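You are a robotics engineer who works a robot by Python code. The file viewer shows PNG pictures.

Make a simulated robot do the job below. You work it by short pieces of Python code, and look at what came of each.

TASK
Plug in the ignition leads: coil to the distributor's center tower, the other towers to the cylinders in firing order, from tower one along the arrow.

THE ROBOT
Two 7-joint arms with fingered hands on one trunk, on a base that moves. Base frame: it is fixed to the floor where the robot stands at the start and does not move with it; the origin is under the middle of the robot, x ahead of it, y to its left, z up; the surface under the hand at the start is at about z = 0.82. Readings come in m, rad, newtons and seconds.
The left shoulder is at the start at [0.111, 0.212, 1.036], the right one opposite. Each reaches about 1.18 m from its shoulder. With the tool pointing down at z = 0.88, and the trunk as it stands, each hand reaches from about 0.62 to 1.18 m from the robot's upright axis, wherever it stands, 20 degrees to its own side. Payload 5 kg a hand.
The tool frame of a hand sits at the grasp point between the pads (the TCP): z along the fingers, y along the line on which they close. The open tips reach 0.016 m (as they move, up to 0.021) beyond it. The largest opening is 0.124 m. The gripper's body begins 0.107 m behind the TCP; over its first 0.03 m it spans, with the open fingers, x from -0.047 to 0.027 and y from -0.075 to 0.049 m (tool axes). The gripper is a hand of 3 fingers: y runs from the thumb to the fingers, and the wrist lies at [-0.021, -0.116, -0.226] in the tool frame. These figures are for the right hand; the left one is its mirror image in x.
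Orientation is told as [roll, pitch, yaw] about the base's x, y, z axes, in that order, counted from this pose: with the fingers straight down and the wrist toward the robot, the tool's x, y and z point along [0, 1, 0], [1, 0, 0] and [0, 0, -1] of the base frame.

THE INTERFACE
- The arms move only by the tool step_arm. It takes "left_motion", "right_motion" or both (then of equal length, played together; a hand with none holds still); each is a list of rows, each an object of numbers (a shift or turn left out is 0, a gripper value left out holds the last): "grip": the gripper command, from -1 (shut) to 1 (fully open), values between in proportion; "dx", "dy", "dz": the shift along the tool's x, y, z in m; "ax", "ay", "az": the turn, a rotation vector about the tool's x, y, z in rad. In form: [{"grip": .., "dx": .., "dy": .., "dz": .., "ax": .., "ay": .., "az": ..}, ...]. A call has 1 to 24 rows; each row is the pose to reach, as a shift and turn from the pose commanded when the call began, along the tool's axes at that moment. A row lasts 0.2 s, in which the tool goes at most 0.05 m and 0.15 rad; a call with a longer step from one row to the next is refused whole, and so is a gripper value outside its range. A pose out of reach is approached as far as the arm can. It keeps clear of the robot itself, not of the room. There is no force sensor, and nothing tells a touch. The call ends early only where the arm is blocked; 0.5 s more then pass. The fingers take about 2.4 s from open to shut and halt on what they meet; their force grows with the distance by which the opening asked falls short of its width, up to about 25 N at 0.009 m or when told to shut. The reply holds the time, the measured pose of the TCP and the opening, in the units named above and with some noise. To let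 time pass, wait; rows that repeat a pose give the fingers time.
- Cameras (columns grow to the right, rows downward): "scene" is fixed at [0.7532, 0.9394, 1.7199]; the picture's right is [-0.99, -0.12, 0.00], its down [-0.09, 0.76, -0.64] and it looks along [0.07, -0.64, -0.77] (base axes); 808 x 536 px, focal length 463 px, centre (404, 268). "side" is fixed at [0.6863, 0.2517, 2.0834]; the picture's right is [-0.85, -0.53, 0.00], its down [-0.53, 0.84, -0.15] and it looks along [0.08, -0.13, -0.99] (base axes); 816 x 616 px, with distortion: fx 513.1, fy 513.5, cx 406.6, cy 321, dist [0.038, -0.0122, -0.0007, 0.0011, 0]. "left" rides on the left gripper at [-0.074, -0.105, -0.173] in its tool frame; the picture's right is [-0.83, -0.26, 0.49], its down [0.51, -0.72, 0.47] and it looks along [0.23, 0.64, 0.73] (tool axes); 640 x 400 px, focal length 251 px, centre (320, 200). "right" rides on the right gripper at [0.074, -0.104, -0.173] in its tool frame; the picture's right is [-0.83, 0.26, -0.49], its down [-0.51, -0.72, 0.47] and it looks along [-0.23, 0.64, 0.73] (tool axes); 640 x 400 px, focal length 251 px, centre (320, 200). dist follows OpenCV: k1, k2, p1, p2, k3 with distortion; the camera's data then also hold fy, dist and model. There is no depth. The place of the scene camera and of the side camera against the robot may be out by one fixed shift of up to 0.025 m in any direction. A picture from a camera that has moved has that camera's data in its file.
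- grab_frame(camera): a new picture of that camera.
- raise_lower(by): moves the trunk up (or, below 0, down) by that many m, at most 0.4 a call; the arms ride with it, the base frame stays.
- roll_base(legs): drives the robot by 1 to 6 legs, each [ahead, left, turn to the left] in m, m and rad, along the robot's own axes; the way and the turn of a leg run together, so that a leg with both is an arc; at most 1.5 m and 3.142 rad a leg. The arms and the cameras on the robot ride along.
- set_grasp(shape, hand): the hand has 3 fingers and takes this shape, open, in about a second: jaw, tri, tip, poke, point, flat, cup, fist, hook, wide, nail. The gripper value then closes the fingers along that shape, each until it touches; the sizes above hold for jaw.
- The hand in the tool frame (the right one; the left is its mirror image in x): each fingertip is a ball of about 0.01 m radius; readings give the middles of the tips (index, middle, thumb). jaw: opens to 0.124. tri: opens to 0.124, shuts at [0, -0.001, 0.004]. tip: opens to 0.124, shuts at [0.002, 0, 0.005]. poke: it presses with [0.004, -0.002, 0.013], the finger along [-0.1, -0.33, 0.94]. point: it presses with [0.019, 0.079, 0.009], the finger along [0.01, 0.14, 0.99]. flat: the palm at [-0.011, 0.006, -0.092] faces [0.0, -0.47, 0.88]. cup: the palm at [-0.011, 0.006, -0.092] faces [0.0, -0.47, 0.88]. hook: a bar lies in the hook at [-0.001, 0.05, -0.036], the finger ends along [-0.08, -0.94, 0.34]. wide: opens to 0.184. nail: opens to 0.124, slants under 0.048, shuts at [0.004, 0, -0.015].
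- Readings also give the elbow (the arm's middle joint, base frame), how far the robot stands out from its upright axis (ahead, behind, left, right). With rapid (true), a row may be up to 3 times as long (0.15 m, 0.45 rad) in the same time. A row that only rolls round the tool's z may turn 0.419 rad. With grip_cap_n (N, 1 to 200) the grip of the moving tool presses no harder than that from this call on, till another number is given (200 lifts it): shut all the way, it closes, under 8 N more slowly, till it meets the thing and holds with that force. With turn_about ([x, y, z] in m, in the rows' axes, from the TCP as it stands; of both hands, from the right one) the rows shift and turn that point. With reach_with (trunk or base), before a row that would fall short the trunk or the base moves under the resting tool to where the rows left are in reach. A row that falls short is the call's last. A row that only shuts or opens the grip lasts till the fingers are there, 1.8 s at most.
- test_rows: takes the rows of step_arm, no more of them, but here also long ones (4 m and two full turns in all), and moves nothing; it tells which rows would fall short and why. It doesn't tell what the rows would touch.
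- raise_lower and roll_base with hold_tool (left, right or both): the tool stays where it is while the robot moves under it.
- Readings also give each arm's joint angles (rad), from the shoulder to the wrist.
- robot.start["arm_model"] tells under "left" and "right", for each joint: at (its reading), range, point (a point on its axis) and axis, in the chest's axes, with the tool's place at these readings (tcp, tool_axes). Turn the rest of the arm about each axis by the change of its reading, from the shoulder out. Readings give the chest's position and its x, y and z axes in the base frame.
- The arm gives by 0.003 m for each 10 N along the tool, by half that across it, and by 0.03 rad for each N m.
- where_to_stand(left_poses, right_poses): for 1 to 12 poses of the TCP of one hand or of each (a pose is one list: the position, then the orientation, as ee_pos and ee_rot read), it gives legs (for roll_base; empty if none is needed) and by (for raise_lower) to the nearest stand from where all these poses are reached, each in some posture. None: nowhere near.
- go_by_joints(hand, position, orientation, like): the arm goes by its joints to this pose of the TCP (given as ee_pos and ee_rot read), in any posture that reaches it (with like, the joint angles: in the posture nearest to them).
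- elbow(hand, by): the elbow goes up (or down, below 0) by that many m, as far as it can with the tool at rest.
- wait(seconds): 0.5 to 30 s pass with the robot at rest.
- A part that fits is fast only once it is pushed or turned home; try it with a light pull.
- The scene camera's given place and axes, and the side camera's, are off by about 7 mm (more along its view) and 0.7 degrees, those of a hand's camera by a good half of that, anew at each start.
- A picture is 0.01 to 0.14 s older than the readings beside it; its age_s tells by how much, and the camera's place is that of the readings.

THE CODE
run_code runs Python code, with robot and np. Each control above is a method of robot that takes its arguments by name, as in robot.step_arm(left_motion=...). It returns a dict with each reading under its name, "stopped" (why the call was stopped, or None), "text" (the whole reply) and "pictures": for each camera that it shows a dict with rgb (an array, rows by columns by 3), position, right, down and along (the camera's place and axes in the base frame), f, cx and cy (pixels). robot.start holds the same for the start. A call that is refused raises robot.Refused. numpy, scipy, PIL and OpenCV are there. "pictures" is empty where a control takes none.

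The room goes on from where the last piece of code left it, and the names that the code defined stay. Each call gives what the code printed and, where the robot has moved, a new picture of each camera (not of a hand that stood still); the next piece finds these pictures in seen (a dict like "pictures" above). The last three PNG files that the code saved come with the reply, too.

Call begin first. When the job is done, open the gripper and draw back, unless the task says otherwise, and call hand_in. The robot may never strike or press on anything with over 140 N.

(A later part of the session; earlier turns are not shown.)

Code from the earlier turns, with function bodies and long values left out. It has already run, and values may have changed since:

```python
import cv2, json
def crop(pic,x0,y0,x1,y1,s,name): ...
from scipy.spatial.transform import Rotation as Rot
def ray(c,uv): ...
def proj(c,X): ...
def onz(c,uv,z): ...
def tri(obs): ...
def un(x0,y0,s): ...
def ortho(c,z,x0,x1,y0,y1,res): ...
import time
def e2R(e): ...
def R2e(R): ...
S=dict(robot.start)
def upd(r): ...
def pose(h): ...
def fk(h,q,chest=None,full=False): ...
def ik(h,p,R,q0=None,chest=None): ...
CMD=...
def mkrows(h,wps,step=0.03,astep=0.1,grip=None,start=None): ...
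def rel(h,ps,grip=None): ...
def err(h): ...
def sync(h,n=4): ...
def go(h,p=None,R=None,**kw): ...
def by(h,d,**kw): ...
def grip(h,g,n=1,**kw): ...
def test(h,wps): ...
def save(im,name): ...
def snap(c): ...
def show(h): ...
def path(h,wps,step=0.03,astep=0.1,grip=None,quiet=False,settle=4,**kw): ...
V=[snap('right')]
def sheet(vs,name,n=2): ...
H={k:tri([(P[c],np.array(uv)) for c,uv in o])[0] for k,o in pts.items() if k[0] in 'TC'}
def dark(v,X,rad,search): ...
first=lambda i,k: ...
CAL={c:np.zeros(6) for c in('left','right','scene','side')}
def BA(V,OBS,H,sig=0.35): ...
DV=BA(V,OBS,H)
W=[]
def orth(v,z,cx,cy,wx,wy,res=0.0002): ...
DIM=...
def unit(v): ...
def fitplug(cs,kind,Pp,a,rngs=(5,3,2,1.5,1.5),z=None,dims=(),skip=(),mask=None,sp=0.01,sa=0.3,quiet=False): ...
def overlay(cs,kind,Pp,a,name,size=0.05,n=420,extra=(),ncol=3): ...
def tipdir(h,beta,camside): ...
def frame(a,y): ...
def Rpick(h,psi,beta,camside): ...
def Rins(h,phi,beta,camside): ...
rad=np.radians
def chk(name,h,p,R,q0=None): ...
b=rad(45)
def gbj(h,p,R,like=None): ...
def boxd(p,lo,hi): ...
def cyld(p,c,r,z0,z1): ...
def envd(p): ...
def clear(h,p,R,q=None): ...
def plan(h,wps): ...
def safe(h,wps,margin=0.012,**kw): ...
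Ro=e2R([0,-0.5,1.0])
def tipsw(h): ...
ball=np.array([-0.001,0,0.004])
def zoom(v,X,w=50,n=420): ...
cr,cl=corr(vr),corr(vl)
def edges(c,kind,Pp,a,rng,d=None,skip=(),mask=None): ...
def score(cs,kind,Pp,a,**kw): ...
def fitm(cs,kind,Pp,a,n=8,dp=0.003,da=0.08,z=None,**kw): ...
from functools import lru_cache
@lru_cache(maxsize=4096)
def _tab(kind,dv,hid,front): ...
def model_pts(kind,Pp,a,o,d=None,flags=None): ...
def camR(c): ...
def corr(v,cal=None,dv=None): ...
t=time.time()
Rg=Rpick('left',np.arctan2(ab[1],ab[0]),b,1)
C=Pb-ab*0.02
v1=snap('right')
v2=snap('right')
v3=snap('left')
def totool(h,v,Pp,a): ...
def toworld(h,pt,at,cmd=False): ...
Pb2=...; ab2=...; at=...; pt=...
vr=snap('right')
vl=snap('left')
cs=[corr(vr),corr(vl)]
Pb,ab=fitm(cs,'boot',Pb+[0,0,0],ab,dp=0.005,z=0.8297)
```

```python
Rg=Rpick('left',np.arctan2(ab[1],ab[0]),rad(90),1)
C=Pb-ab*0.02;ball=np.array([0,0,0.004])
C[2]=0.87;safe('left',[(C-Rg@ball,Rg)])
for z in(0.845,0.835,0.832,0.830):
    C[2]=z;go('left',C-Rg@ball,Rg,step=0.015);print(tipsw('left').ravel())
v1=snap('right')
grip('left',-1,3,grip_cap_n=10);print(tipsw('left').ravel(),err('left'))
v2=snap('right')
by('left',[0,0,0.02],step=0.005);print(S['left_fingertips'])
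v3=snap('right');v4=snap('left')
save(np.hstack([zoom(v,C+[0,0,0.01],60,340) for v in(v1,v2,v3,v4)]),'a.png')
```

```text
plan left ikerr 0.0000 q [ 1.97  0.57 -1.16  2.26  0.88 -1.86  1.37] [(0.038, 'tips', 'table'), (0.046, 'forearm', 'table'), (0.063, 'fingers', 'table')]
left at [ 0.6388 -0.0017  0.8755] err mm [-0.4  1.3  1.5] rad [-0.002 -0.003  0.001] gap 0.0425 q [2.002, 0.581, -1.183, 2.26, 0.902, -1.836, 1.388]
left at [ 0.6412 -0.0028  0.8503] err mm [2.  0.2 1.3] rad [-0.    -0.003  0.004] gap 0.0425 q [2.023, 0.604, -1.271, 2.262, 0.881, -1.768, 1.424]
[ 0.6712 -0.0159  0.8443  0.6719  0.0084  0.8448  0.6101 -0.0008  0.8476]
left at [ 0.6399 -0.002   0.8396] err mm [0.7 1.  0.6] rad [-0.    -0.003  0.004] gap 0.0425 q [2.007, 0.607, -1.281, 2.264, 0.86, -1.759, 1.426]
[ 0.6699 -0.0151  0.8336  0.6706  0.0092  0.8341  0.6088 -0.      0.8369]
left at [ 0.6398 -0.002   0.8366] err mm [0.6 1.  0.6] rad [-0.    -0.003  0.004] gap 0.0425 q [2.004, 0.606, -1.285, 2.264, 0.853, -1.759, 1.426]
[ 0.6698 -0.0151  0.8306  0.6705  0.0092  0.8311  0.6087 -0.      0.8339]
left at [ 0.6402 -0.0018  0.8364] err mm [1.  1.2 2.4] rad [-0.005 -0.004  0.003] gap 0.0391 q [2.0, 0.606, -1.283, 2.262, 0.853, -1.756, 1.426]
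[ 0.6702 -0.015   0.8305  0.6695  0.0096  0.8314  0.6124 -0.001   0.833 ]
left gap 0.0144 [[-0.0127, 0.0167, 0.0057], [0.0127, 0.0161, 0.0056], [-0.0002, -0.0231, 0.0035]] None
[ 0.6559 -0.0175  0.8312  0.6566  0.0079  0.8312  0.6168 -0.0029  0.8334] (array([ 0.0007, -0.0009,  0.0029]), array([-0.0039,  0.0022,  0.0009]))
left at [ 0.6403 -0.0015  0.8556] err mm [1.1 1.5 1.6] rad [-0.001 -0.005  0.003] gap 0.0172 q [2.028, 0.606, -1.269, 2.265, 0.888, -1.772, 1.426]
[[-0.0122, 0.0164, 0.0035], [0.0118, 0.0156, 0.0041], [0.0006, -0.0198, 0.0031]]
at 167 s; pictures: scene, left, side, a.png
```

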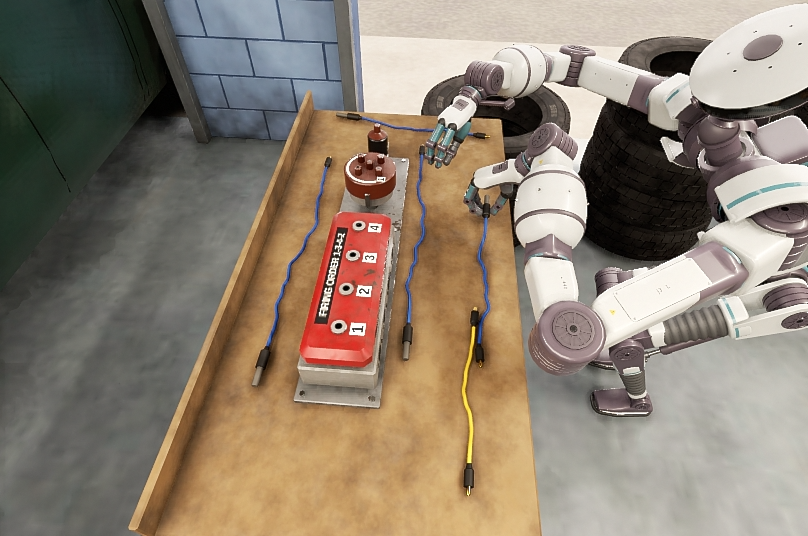

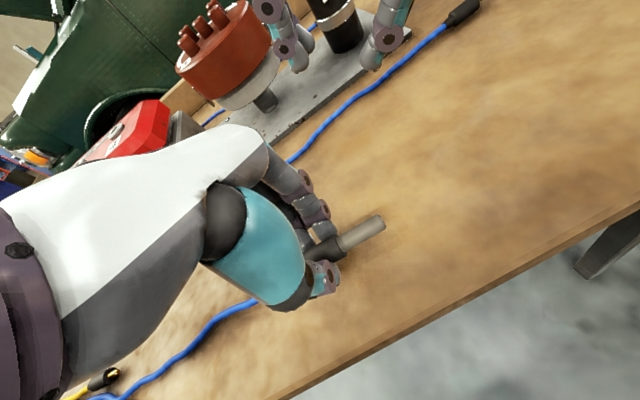

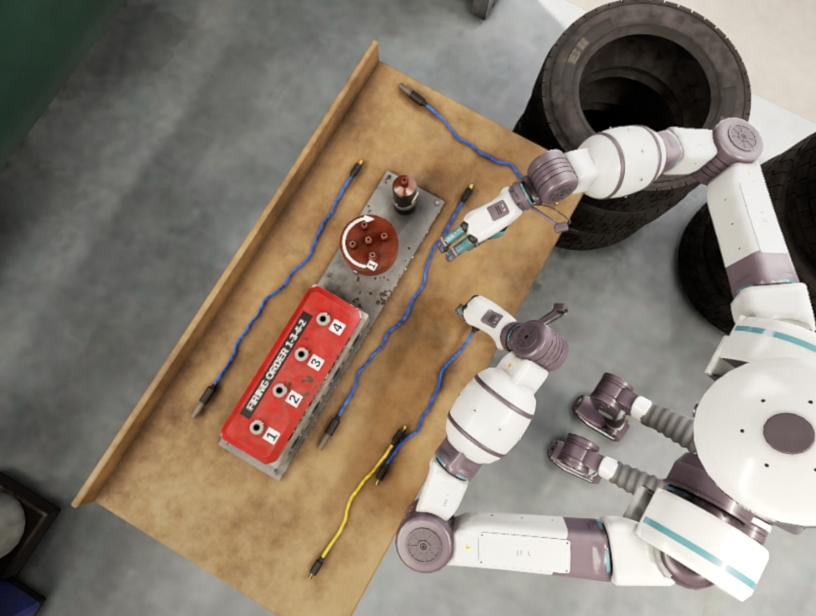

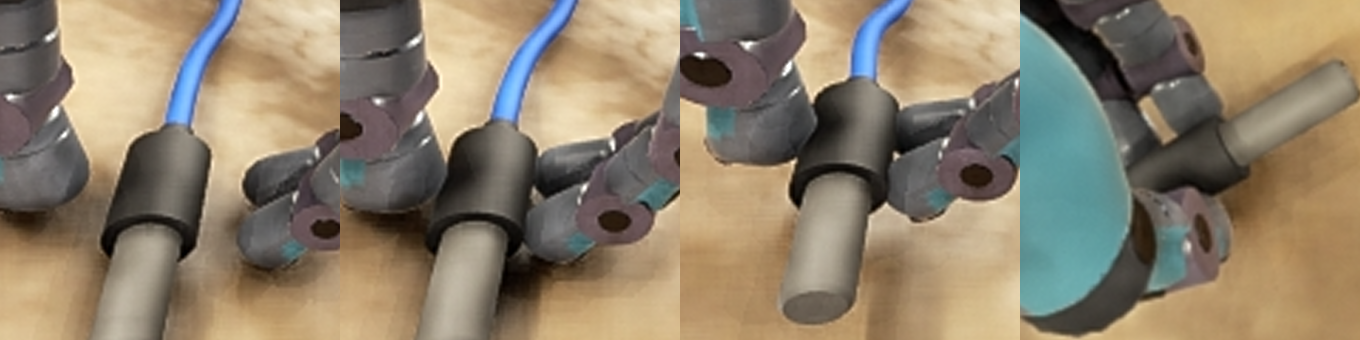

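```python
pt,at=np.array([-0.02,-0.002,0.006]),np.array([-1.,0,0])
ims=[]
def meas(h,kind,pt,at,n=3,cams=('right','left'),**kw):
    vs=[snap(c) for c in cams];cs=[corr(v) for v in vs]
    Pw,aw=fitm(cs,kind,*toworld(h,pt,at),n=n,dp=0.002,**kw);p,R=pose(h);pt,at=R.T@(Pw-p),R.T@aw
    print('  tool',pt,at,'gap',S[h+'_finger_gap'],S[h+'_fingertips']);return pt,at,Pw,aw,vs,cs
for cap in(10,10,16,25,25):
    upd(robot.step_arm(left_motion=[{'grip':-1}]*2,grip_cap_n=cap));upd(robot.wait(seconds=4))
    pt,at,Pw,aw,vs,cs=meas('left','boot',pt,at);ims.append(zoom(vs[0],C+[0,0,0.02],45,270))
    if S['left_finger_gap']<0.008:break
save(np.hstack(ims),'a.png');overlay(cs,'boot',Pw,aw,'b.png',0.06)
```

```text
score 28.5 boot P [ 0.6372 -0.0206  0.8467] a [-0.0121 -0.9998 -0.0142] sd [0.0001 0.0002 0.0003 0.0029 0.01   0.0058] inl 47 / 71 {}
  tool [-0.0192 -0.0022  0.0089] [-0.9991  0.0398  0.0154] gap 0.0172 [[-0.0122, 0.0164, 0.0035], [0.0118, 0.0156, 0.0041], [0.0006, -0.0198, 0.0031]]
score 33.3 boot P [ 0.6382 -0.0204  0.8427] a [-0.0403 -0.9962  0.0773] sd [0.0001 0.0002 0.0003 0.005  0.01   0.0111] inl 60 / 82 {}
  tool [-0.019  -0.0012  0.0129] [-0.997   0.0119 -0.0762] gap 0.0172 [[-0.0122, 0.0164, 0.0035], [0.0118, 0.0156, 0.0041], [0.0006, -0.0198, 0.0031]]
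score 36.9 boot P [ 0.6374 -0.0202  0.8428] a [-0.0386 -0.9967  0.0714] sd [0.0001 0.0001 0.0003 0.004  0.01   0.0126] inl 60 / 81 {}
  tool [-0.0189 -0.0021  0.0127] [-0.9974  0.0136 -0.0703] gap 0.0162 [[-0.0127, 0.0141, 0.0043], [0.0129, 0.0146, 0.0043], [0.0006, -0.0198, 0.0031]]
score 33.6 boot P [ 0.637  -0.0201  0.8432] a [-0.0388 -0.9963  0.0767] sd [0.0001 0.0002 0.0003 0.0041 0.01   0.0104] inl 55 / 80 {}
  tool [-0.0187 -0.0025  0.0124] [-0.997   0.0134 -0.0756] gap 0.0149 [[-0.0117, 0.0152, 0.0041], [0.0129, 0.0146, 0.0043], [0.0006, -0.0198, 0.0031]]
score 36.7 boot P [ 0.6371 -0.0202  0.8431] a [-0.0229 -0.9981  0.057 ] sd [0.0001 0.0001 0.0003 0.0046 0.01   0.011 ] inl 58 / 83 {}
  tool [-0.0188 -0.0023  0.0124] [-0.998   0.0293 -0.0558] gap 0.015 [[-0.0117, 0.0152, 0.0041], [0.0129, 0.0139, 0.0042], [-0.0008, -0.0204, 0.0043]]
at 190 s; pictures: scene, side, a.png, b.png
```

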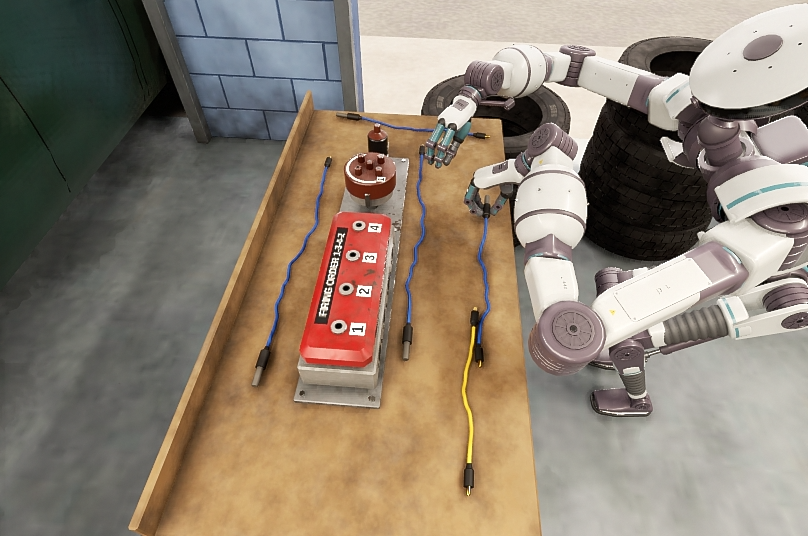

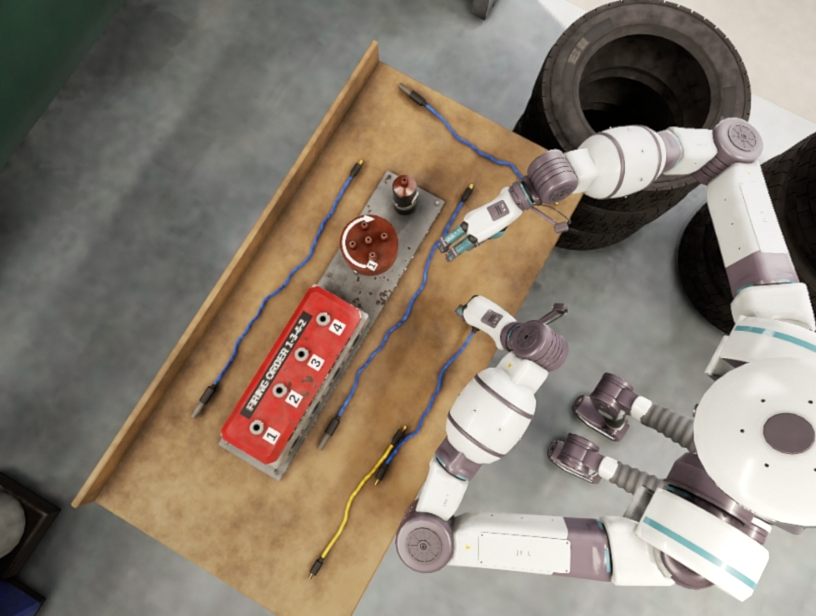

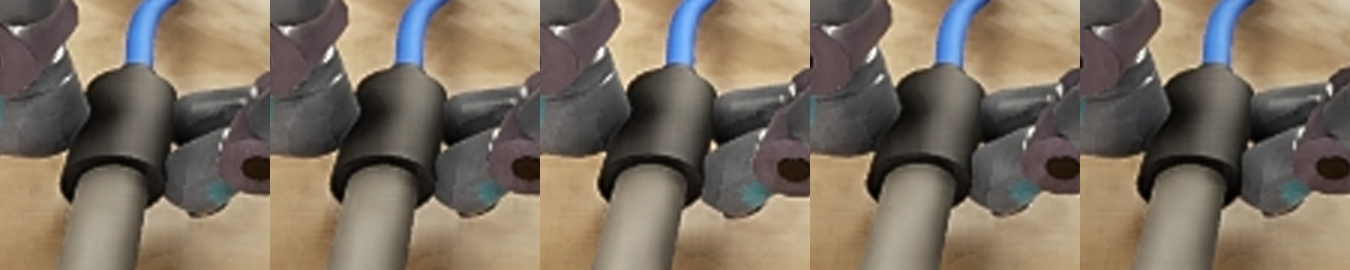

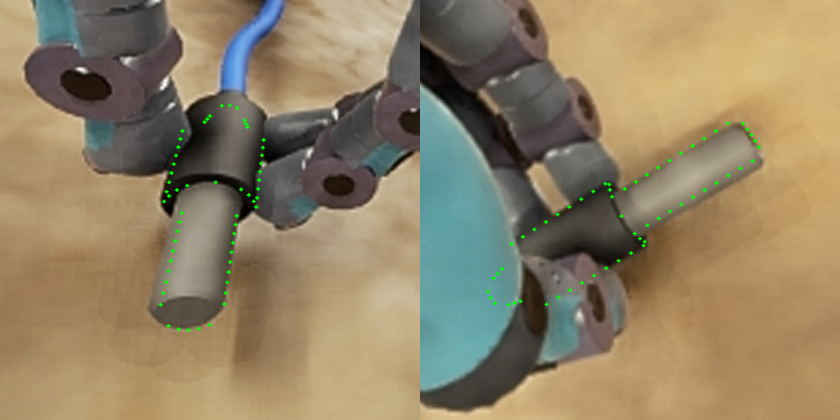

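```python
ALL=V+W+[vr,vl]+vs
_snap=snap
def snap(c):
    v=_snap(c);ALL.append(v);return v
by('left',[0,0,-0.0175],step=0.006)
grip('left',-0.45,3)
by('left',[0,0,0.004])
vs=[snap('right'),snap('left')];cs=[corr(v) for v in vs]
Pb,ab=fitm(cs[1:],'boot',[0.638,-0.022,0.8297],[-0.04,-1,0],z=0.8297)
Rg=Rpick('left',np.arctan2(ab[1],ab[0]),rad(90),1)
C=Pb-ab*0.033;C[1]-=0.001
for z in(0.835,0.831):
    C[2]=z;go('left',C-Rg@ball,Rg,step=0.015);print(tipsw('left').ravel())
v1=snap('right')
grip('left',-1,3,grip_cap_n=10);print(tipsw('left').ravel(),err('left'))
v2=snap('right')
by('left',[0,0,0.02],step=0.005);print(S['left_fingertips'])
v3=snap('right');v4=snap('left')
save(np.hstack([zoom(v,C+[0,0,0.01],60,340) for v in(v1,v2,v3,v4)]),'a.png')
```

```text
left at [ 0.6377 -0.0021  0.8363] err mm [-1.5  0.9 -0.2] rad [-0.001 -0.005  0.003] gap 0.015 q [2.002, 0.607, -1.286, 2.267, 0.853, -1.759, 1.429]
left gap 0.0351 [[-0.0125, 0.0265, 0.0048], [0.0133, 0.0262, 0.0045], [0.0006, -0.028, 0.003]] None
left at [ 0.6386 -0.0026  0.8397] err mm [-0.6  0.4 -0.8] rad [-0.001 -0.005  0.003] gap 0.0351 q [2.005, 0.606, -1.281, 2.267, 0.859, -1.763, 1.428]
score 21.1 boot P [ 0.6349 -0.0206  0.8297] a [-0.0192 -0.9998 -0.0013] sd [0.0002 0.0003 0.0003 0.0074 0.01   0.01  ] inl 46 / 55 {}
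left at [0.6345 0.0128 0.8402] err mm [-1.   1.4  1.2] rad [-0.002 -0.003  0.003] gap 0.0351 q [2.009, 0.634, -1.285, 2.29, 0.864, -1.777, 1.459]
[ 0.6608 -0.0001  0.8355  0.6609  0.0257  0.8358  0.6065  0.0138  0.8371]
left at [0.6341 0.0122 0.8365] err mm [-1.4  0.8  1.5] rad [-0.002 -0.001  0.001] gap 0.0353 q [2.002, 0.635, -1.286, 2.29, 0.859, -1.773, 1.459]
[ 0.6604 -0.0008  0.8318  0.6605  0.025   0.832   0.6061  0.0133  0.8335]
left gap 0.0113 [[-0.0123, 0.0196, 0.006], [0.0124, 0.0128, 0.0047], [0.0001, -0.0174, 0.0036]] None
[ 0.6536 -0.0003  0.831   0.6472  0.0246  0.8323  0.6168  0.0128  0.8334] (array([-0.0013,  0.001 ,  0.002 ]), array([-0.002 , -0.001 ,  0.0012]))
left at [0.6347 0.012  0.8557] err mm [-0.8  0.6  0.7] rad [-0.002 -0.003  0.001] gap 0.0118 q [2.023, 0.627, -1.26, 2.285, 0.892, -1.794, 1.45]
[[-0.0123, 0.0196, 0.006], [0.0124, 0.013, 0.0047], [0.0001, -0.0174, 0.0036]]
at 200 s; pictures: scene, left, side, a.png
```

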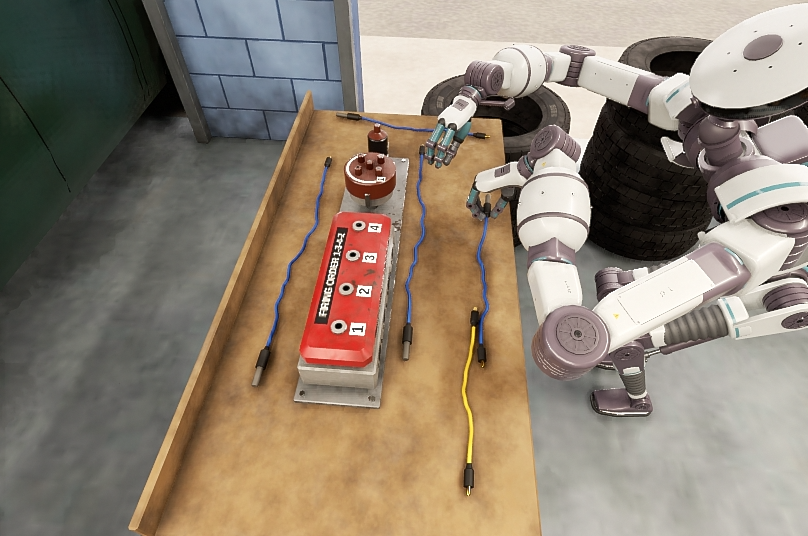

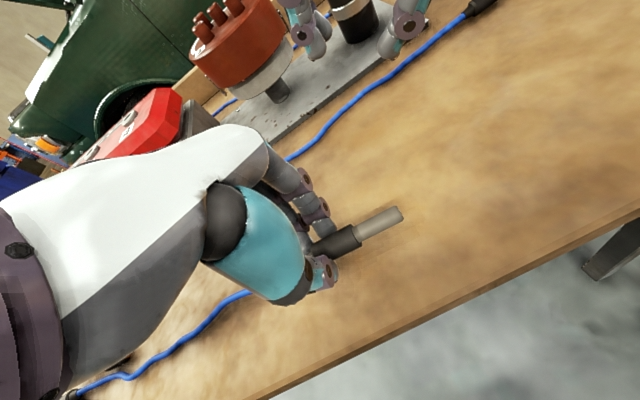

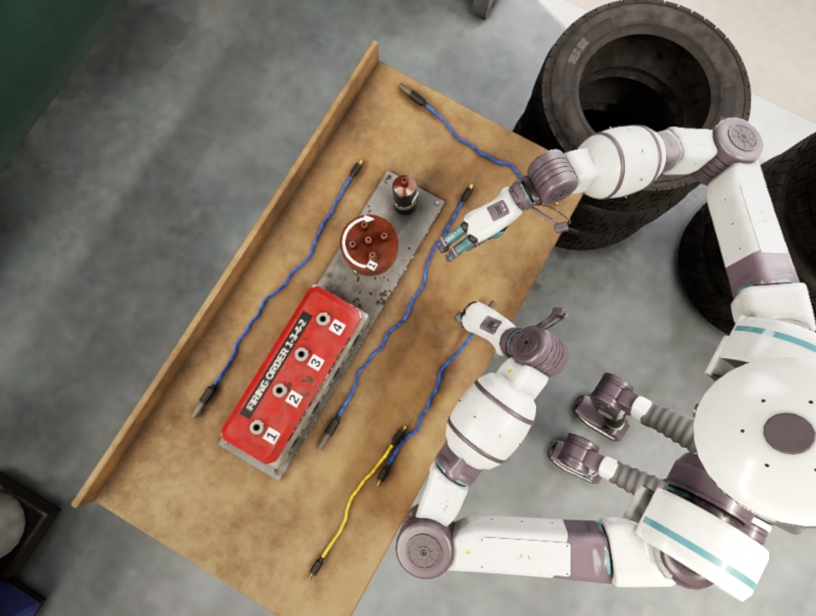

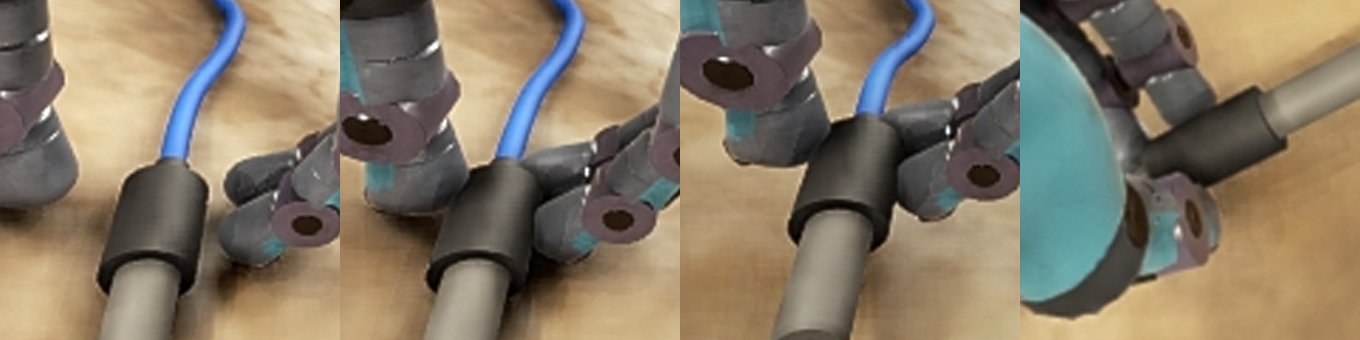

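```python
upd(robot.step_arm(left_motion=[{'grip':-1}]*2,grip_cap_n=18))
vl=snap('left');cl=corr(vl)
Pw,aw=fitm([cl],'boot',*toworld('left',np.array([-0.033,0,0.008]),np.array([-1,0.1,0])),n=10,dp=0.002,sp=0.004)
pt,at=totool('left',vl,Pw,aw);print(pt,at);overlay([cl],'boot',Pw,aw,'a.png',0.06)
b9=rad(90)
R1=Rot.from_euler('x',rad(45)).as_matrix()@Rpick('left',rad(-90),b9,1)
for ph in(30,45,60):
    wps=[(np.array([0.64,0.03,0.92]),CMD['left'][1]),(np.array([0.70,0.12,1.0]),Rot.from_euler('z',rad(-15)).as_matrix()@R1),(np.array([0.80,0.22,1.06]),Rins('left',rad(ph),b9,1)),(np.array([0.935,0.288,1.05]),Rins('left',rad(ph),b9,1))]
    plan('left',wps);test('left',wps)
```

```text
score 27.2 boot P [ 0.634  -0.0209  0.8476] a [-0.0713 -0.9966 -0.0409] sd [0.0007 0.0002 0.0013 0.0136 0.01   0.0229] inl 46 / 49 {}
[-0.0329 -0.0002  0.0081] [-0.9977 -0.0534  0.0428]
plan left ikerr 0.0000 q [ 2.5   1.01 -1.84  1.94  0.01 -0.79  0.14] [(0.041, 'tips', 'table'), (0.066, 'fingers', 'table'), (0.069, 'knuckle', 'engine')]
every row is in reach
left fingertips at the last pose, as now bent (base frame): [[0.949, 0.274, 1.037], [0.946, 0.28, 1.063], [0.93, 0.303, 1.051]]
plan left ikerr 0.0000 q [ 2.56  0.87 -1.93  1.92  0.08 -1.14  0.19] [(0.041, 'tips', 'table'), (0.066, 'fingers', 'table'), (0.069, 'knuckle', 'engine')]
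every row is in reach
left fingertips at the last pose, as now bent (base frame): [[0.952, 0.278, 1.037], [0.948, 0.283, 1.063], [0.927, 0.301, 1.051]]
plan left ikerr 0.0000 q [ 2.6   0.72 -2.    1.83  0.19 -1.43  0.24] [(0.041, 'tips', 'table'), (0.066, 'fingers', 'table'), (0.069, 'knuckle', 'engine')]
every row is in reach
left fingertips at the last pose, as now bent (base frame): [[0.954, 0.283, 1.037], [0.949, 0.286, 1.063], [0.924, 0.298, 1.051]]
at 202 s; pictures: scene, side, a.png
```

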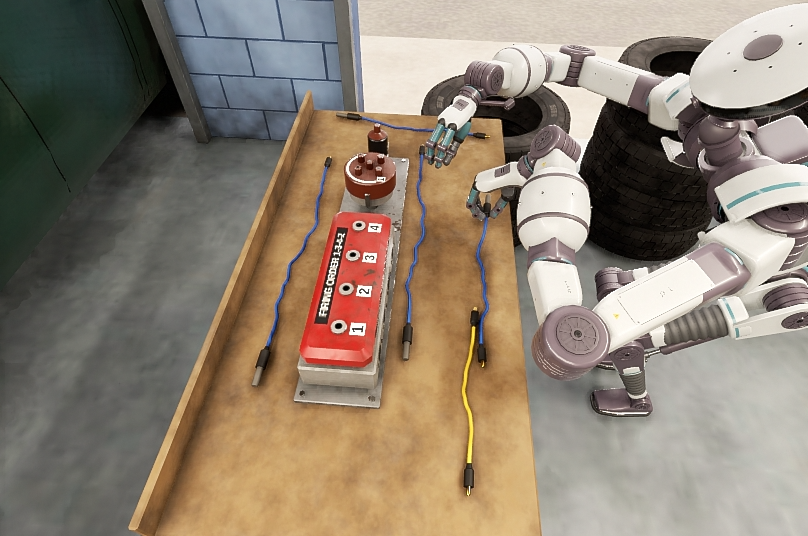

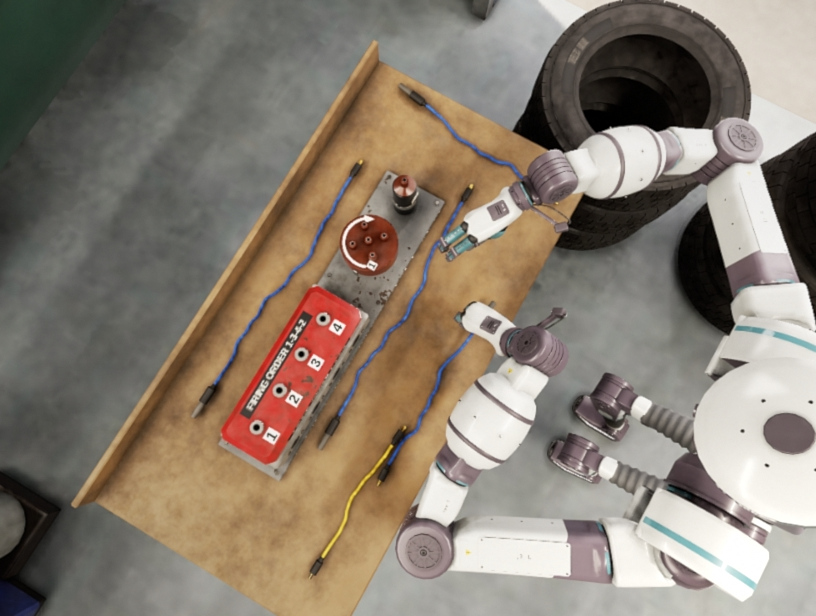

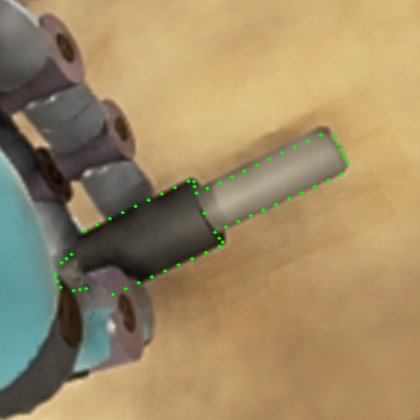

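```python
safe('right',[([0.77,-0.2,1.05],Ro)])
ph=40
wps=[(np.array([0.65,0.02,0.92]),CMD['left'][1]),(np.array([0.71,0.08,1.0]),Rot.from_euler('z',rad(-15)).as_matrix()@R1)]
safe('left',wps,step=0.02,astep=0.07);print(S['left_finger_gap'])
s1=snap('scene')
safe('left',[(np.array([0.80,0.18,1.05]),Rins('left',rad(ph),b9,1))],step=0.02,astep=0.07)
crop(s1,330,100,630,420,2,'a.png')
```

```text
plan right ikerr 0.0000 q [ 1.99  1.1  -0.93  1.85  1.91 -0.9  -0.33] [(0.106, 'fingers', 'cap'), (0.106, 'tips', 'table'), (0.122, 'thumb', 'table')]
right at [ 0.7685 -0.2006  1.0481] err mm [-1.5 -0.6 -1.9] rad [-0.002 -0.001 -0.001] gap 0.0429 q [1.99, 1.103, -0.934, 1.855, 1.908, -0.897, -0.332]
plan left ikerr 0.0000 q [ 2.47  0.5  -1.52  2.08  0.9  -2.01  0.81] [(0.041, 'tips', 'table'), (0.066, 'fingers', 'table'), (0.081, 'thumb', 'table')]
left at [0.71   0.0801 1.0012] err mm [0.  0.1 1.2] rad [-0.003 -0.    -0.002] gap 0.0124 q [2.669, 0.501, -1.717, 2.08, 1.042, -1.861, 0.909]
0.0124
plan left ikerr 0.0000 q [ 2.84  0.76 -2.17  2.27  0.17 -1.41  0.39] [(0.091, 'fingers', 'engine'), (0.1, 'tips', 'engine'), (0.114, 'knuckle', 'engine')]
left at [0.8007 0.1828 1.0505] err mm [0.7 2.8 0.5] rad [-0.003 -0.001  0.003] gap 0.0124 q [2.642, 0.831, -1.939, 2.274, 0.127, -1.435, 0.227]
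at 212 s; pictures: scene, right, left, side, a.png
```

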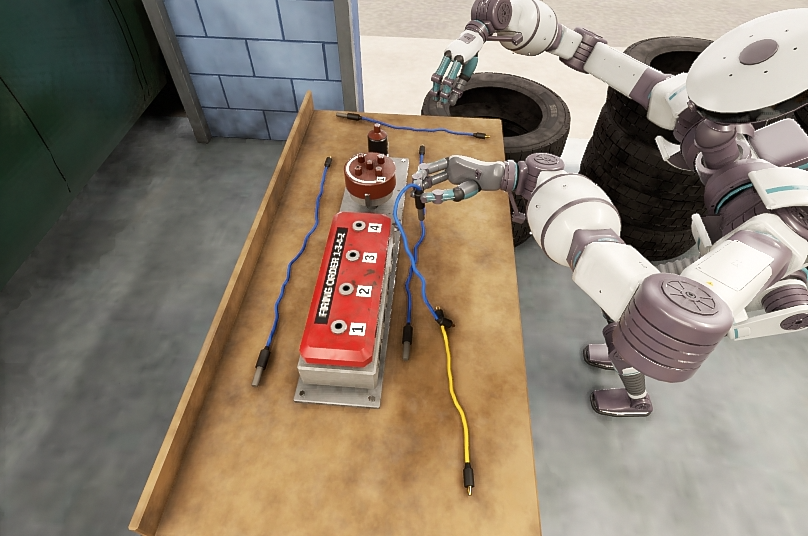

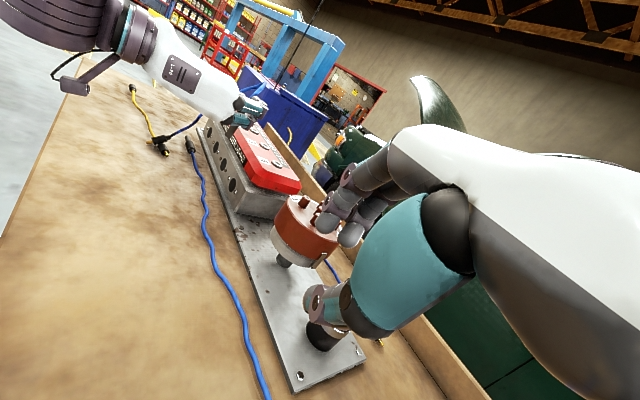

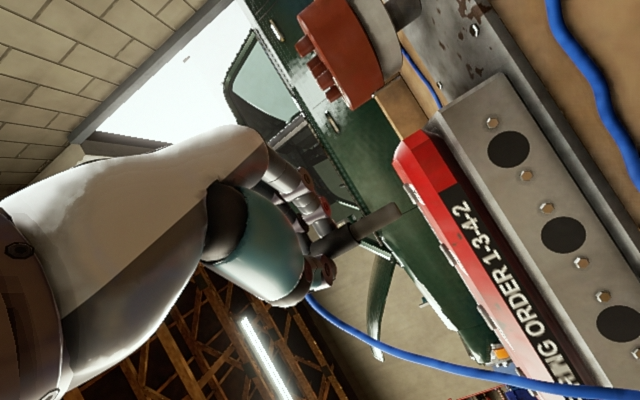

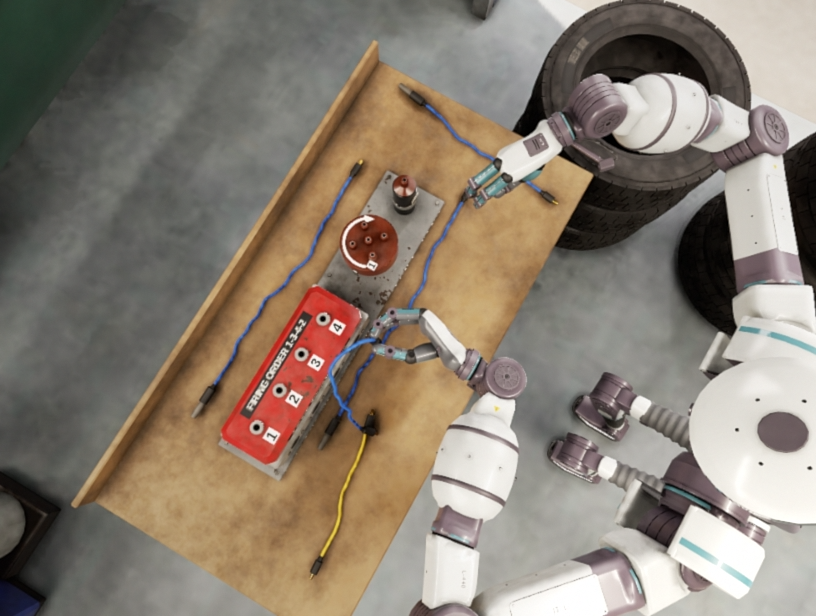

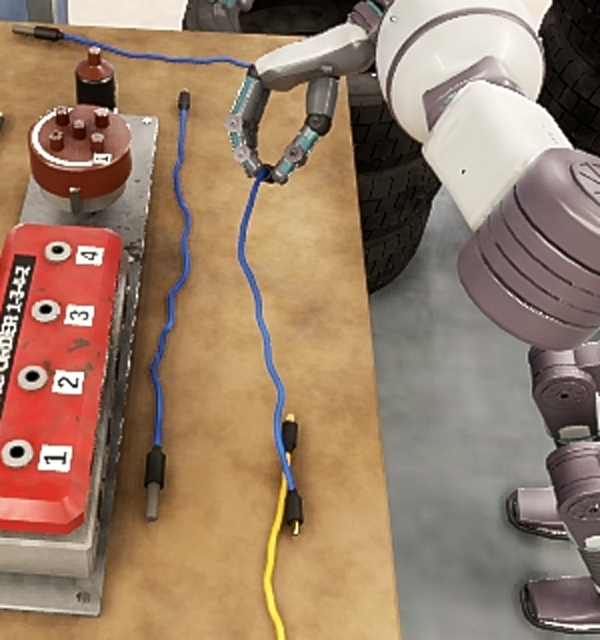

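```python
CAMT={'right':np.array([0.074,-0.104,-0.173]),'left':np.array([-0.074,-0.105,-0.173])}
CAMA={'right':np.array([[-0.83,0.26,-0.49],[-0.51,-0.72,0.47],[-0.23,0.64,0.73]]).T,'left':np.array([[-0.83,-0.26,0.49],[0.51,-0.72,0.47],[0.23,0.64,0.73]]).T}
def obspose(h,X,az,el,d,du=140,v=210,roll=0):
    # camera sits at azimuth az, elevation el, distance d from X; X appears du px off the centre on the free side
    u=-du if h=='right' else du
    dt=unit(CAMA[h]@np.array([u/251,(v-200)/251,1]))
    dw=-np.array([np.cos(el)*np.cos(az),np.cos(el)*np.sin(az),np.sin(el)])
    Ft=frame(dt,np.array([1.,0,0]));Fw=frame(dw,np.cross([0,0,1.],dw))
    R=Rot.from_rotvec(dw*roll).as_matrix()@Fw@Ft.T
    return np.array(X)-dw*d-R@CAMT[h],R
def align(h,pt,at,X,Rn):
    # tool pose near Rn that puts the plug's front face at X with its tip straight down
    aw=Rn@at;ax=np.cross(aw,[0,0,-1.]);R=Rot.from_rotvec(unit(ax)*np.arcsin(np.linalg.norm(ax))).as_matrix()@Rn
    return np.array(X)-R@pt,R
Rn=Rins('left',rad(5),b9,1)
safe('left',[(np.array([0.88,0.26,1.06]),Rn),align('left',pt,at,H['C3']+[0,0,0.055],Rn)],step=0.02,astep=0.07)
for az,ro in((-95,0),(-95,0.3),(-95,-0.3),(-80,0)):
    p,R=obspose('right',H['C3']+[0,0,0.02],rad(az),rad(35),0.26,roll=ro);print(p,R2e(R));plan('right',[(np.array([0.9,-0.1,1.1]),Ro),(p,R)])
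```

```text
plan left ikerr 0.0000 q [ 2.45  1.16 -1.77  1.85 -0.14 -0.13  0.29] [(0.068, 'fingers', 'engine'), (0.068, 'knuckle', 'engine'), (0.07, 'thumbbase', 'engine')]
left at [0.928  0.2883 1.0442] err mm [-0.  -0.8  0.9] rad [-0.005 -0.    -0.002] gap 0.0125 q [2.417, 1.164, -1.744, 1.854, -0.157, -0.124, 0.295]
[1.0401 0.2289 1.0378] [-0.1244 -0.5367  1.3936]
plan right ikerr 0.0011 q [ 2.34 -0.19 -0.94  0.16  2.   -1.1  -1.24] [(0.073, 'tips', 'engine'), (0.081, 'thumb', 'towers'), (0.1, 'thumbbase', 'towers')]
[1.0402 0.2096 1.0103] [ 0.1482 -0.4773  1.0876]
plan right ikerr 0.0000 q [ 2.26 -0.08 -1.01  0.39  1.91 -1.02 -0.82] [(0.048, 'tips', 'engine'), (0.058, 'thumb', 'engine'), (0.082, 'forearm', 'towers')]
[1.03   0.2479 1.0636] [-0.4082 -0.5198  1.7103]
plan right ikerr 0.0020 q [ 2.36 -0.21 -0.93  0.16  2.06 -1.15 -1.53] [(0.089, 'tips', 'towers'), (0.096, 'thumb', 'towers'), (0.111, 'forearm', 'towers')]
[1.0518 0.2581 1.0378] [-0.1244 -0.5367  1.6554]
plan right ikerr 0.0548 q [ 2.33 -0.2  -0.98  0.16  2.13 -1.2  -1.4 ] [(0.078, 'tips', 'towers'), (0.084, 'thumb', 'towers'), (0.096, 'forearm', 'towers')]
at 215 s; pictures: scene, left, side
```

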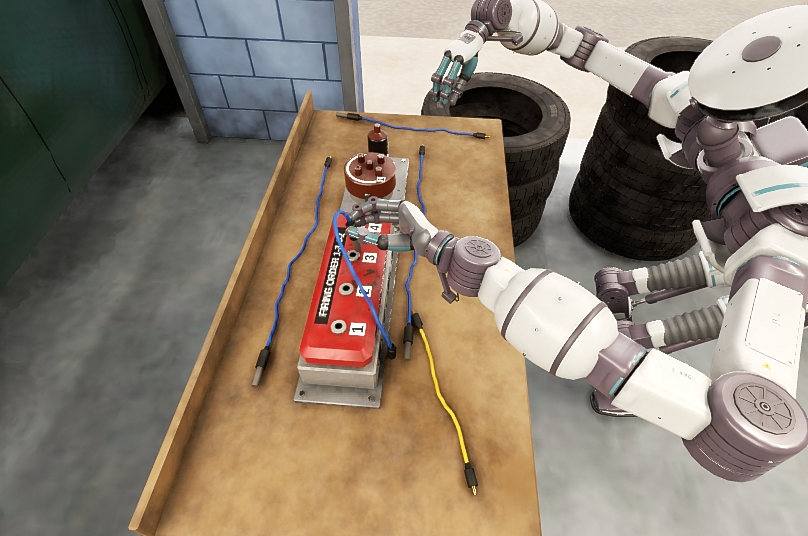

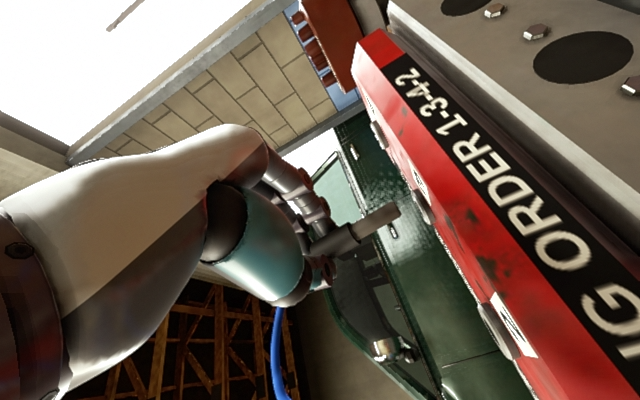

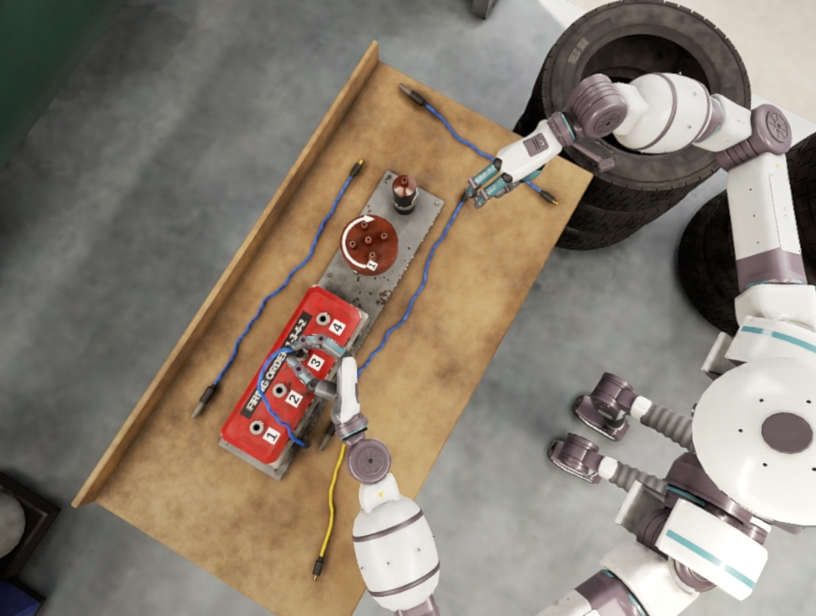

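```python
p,R=obspose('right',H['C3']+[0,0,0.02],rad(-95),rad(35),0.28,roll=0.25)
safe('right',[(np.array([0.9,-0.1,1.1]),Ro),(p,R)])
vr=snap('right');vl=snap('left');cr,cl=corr(vr),corr(vl)
Pw,aw=fitm([cl],'boot',*toworld('left',pt,at),n=5,dp=0.002,sp=0.004)
print(totool('left',vl,Pw,aw))
Pw2,aw2=fitm([cr],'boot',Pw,aw,n=8,dp=0.002,sp=0.004)
overlay([cr,cl],'boot',Pw2,aw2,'a.png',0.07,n=600,extra=[H['C3'],H['C2'],H['C4']])
```

```text
plan right ikerr 0.0000 q [ 2.27 -0.05 -1.    0.43  1.92 -1.04 -0.85] [(0.062, 'tips', 'engine'), (0.072, 'thumb', 'towers'), (0.091, 'thumbbase', 'towers')]
right at [1.0411 0.1981 1.025 ] err mm [ 1.6  1.7 -1.4] rad [-0.002  0.002 -0.001] gap 0.0429 q [2.276, -0.077, -0.962, 0.375, 1.895, -1.058, -0.873]
score 30.2 boot P [0.9261 0.2882 1.0106] a [-0.0821 -0.0709 -0.9941] sd [0.0012 0.0006 0.0001 0.0246 0.0137 0.01  ] inl 42 / 49 {}
(array([-0.0339, -0.0023, -0.0003]), array([-0.9988,  0.0089, -0.0482]))
score 29.9 boot P [0.9253 0.2582 1.0205] a [-0.0572  0.2711 -0.9609] sd [0.0001 0.0013 0.0008 0.0025 0.0095 0.0099] inl 36 / 54 {}
at 223 s; pictures: scene, right, side, a.png
```

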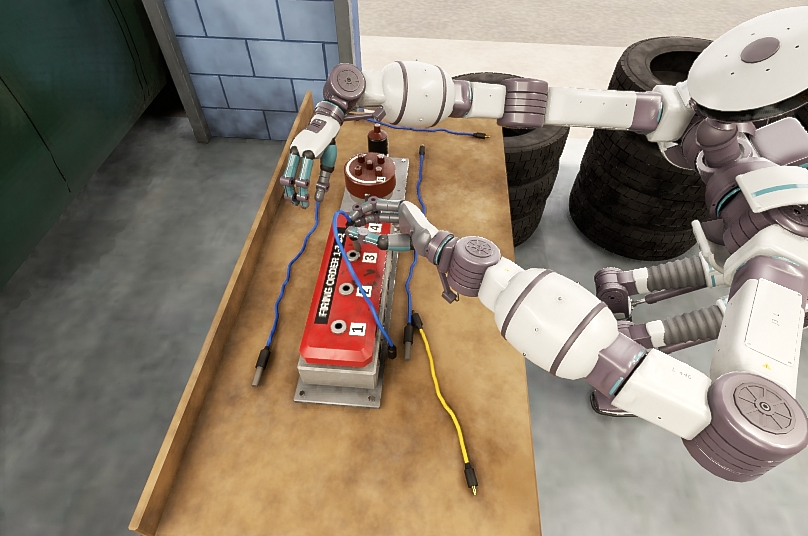

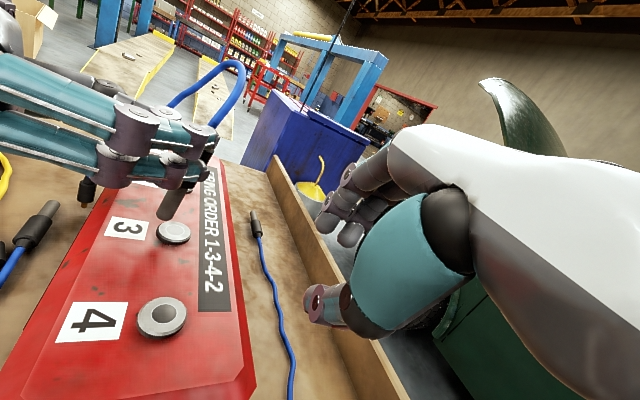

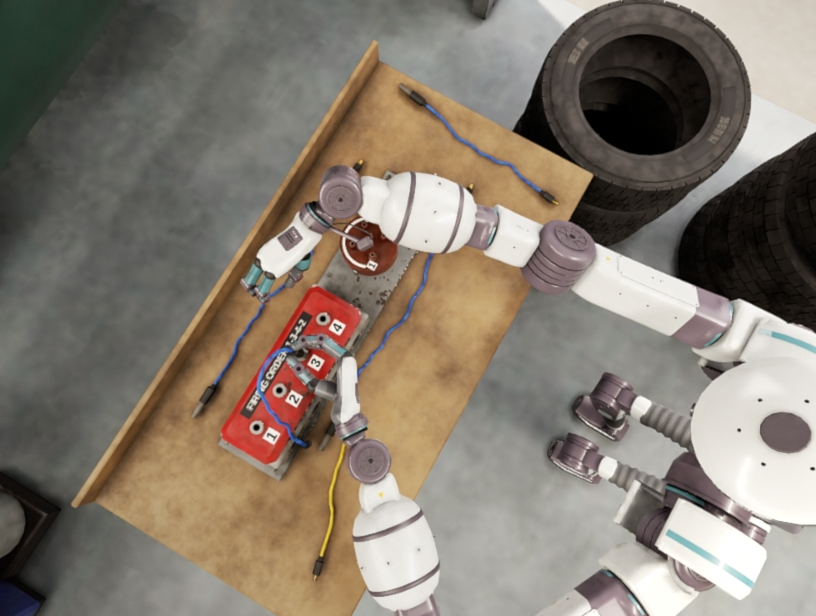

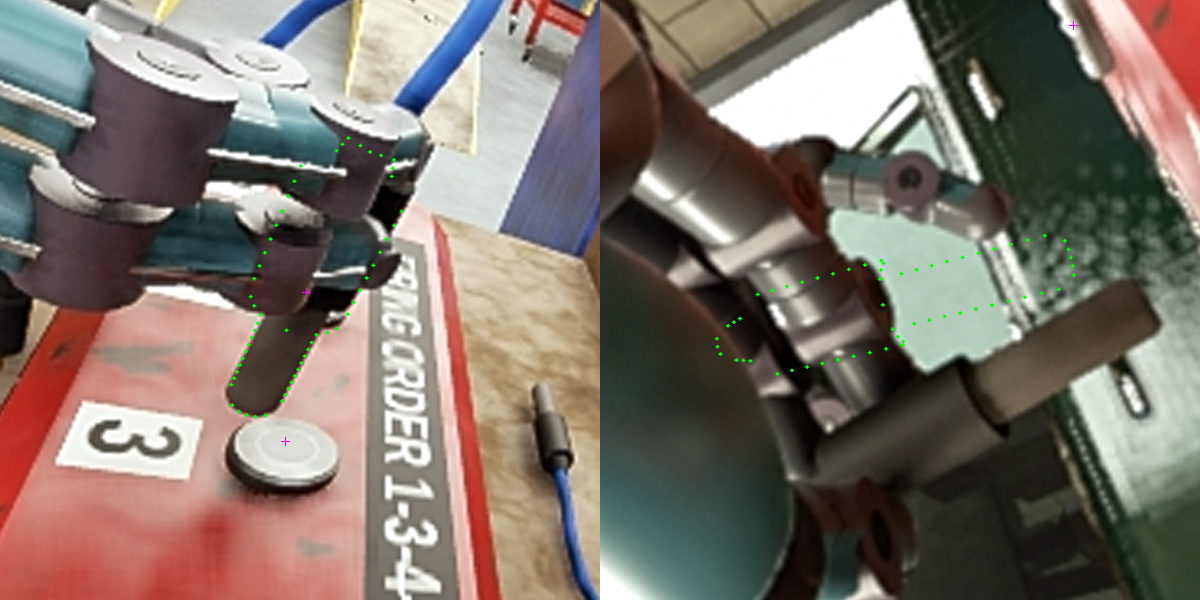

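```python
def osq(c,X,w,res=0.0001):
    im=ortho(c,X[2],X[0]-w,X[0]+w,X[1]-w,X[1]+w,res)[:int(2*w/res)-1,:int(2*w/res)-1].copy()
    n=im.shape[0]
    for k in range(-int(w*1000),int(w*1000)+1):
        u=int(n/2+k*0.001/res);cv2.line(im,(u,n//2-(6 if k%5==0 else 2)),(u,n//2+(6 if k%5==0 else 2)),(0,255,0),1);cv2.line(im,(n//2-(6 if k%5==0 else 2),u),(n//2+(6 if k%5==0 else 2),u),(0,255,0),1)
    return im
save(np.vstack([np.hstack([osq(corr(V[9],None,DV[9]),H['C4'],0.022),osq(corr(V[1],None,DV[1]),H['C4'],0.022),osq(cr,H['C3'],0.022)]),
 np.hstack([osq(corr(V[1],None,DV[1]),H['T4'],0.022),osq(corr(V[5],None,DV[5]),H['T3'],0.022),osq(corr(V[5],None,DV[5]),H['CO'],0.022)])]),'a.png')
def side(c,X,w,res=0.0002,up=0):
    t=c['position']-X;t[2]=0;t=unit(t);n=np.cross([0,0,1.],t)
    g=np.arange(-w,w,res);U,Z=np.meshgrid(g,g[::-1]+up)
    uv=proj(c,X+U.reshape(-1,1)*n+Z.reshape(-1,1)*np.array([0,0,1.])).reshape(U.shape+(2,)).astype(np.float32)
    im=cv2.remap(c['rgb'],uv[...,0],uv[...,1],cv2.INTER_CUBIC);m=len(g)
    for k in range(-int(w*200),int(w*200)+1):
        u=int(m/2+k*0.005/res);v0=int(m/2+up/res);cv2.line(im,(u,v0-3),(u,v0+3),(0,255,0),1);v=int(v0+k*0.005/res);cv2.line(im,(m//2-3,v),(m//2+3,v),(0,255,0),1)
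    return im
save(np.hstack([side(corr(v),H[k],0.045) for v,k in((ALL[-3],'T1'),(vs[1],'T1'),(vr,'C4'))]),'b.png')
```

```text
at 223 s; pictures: a.png, b.png
```

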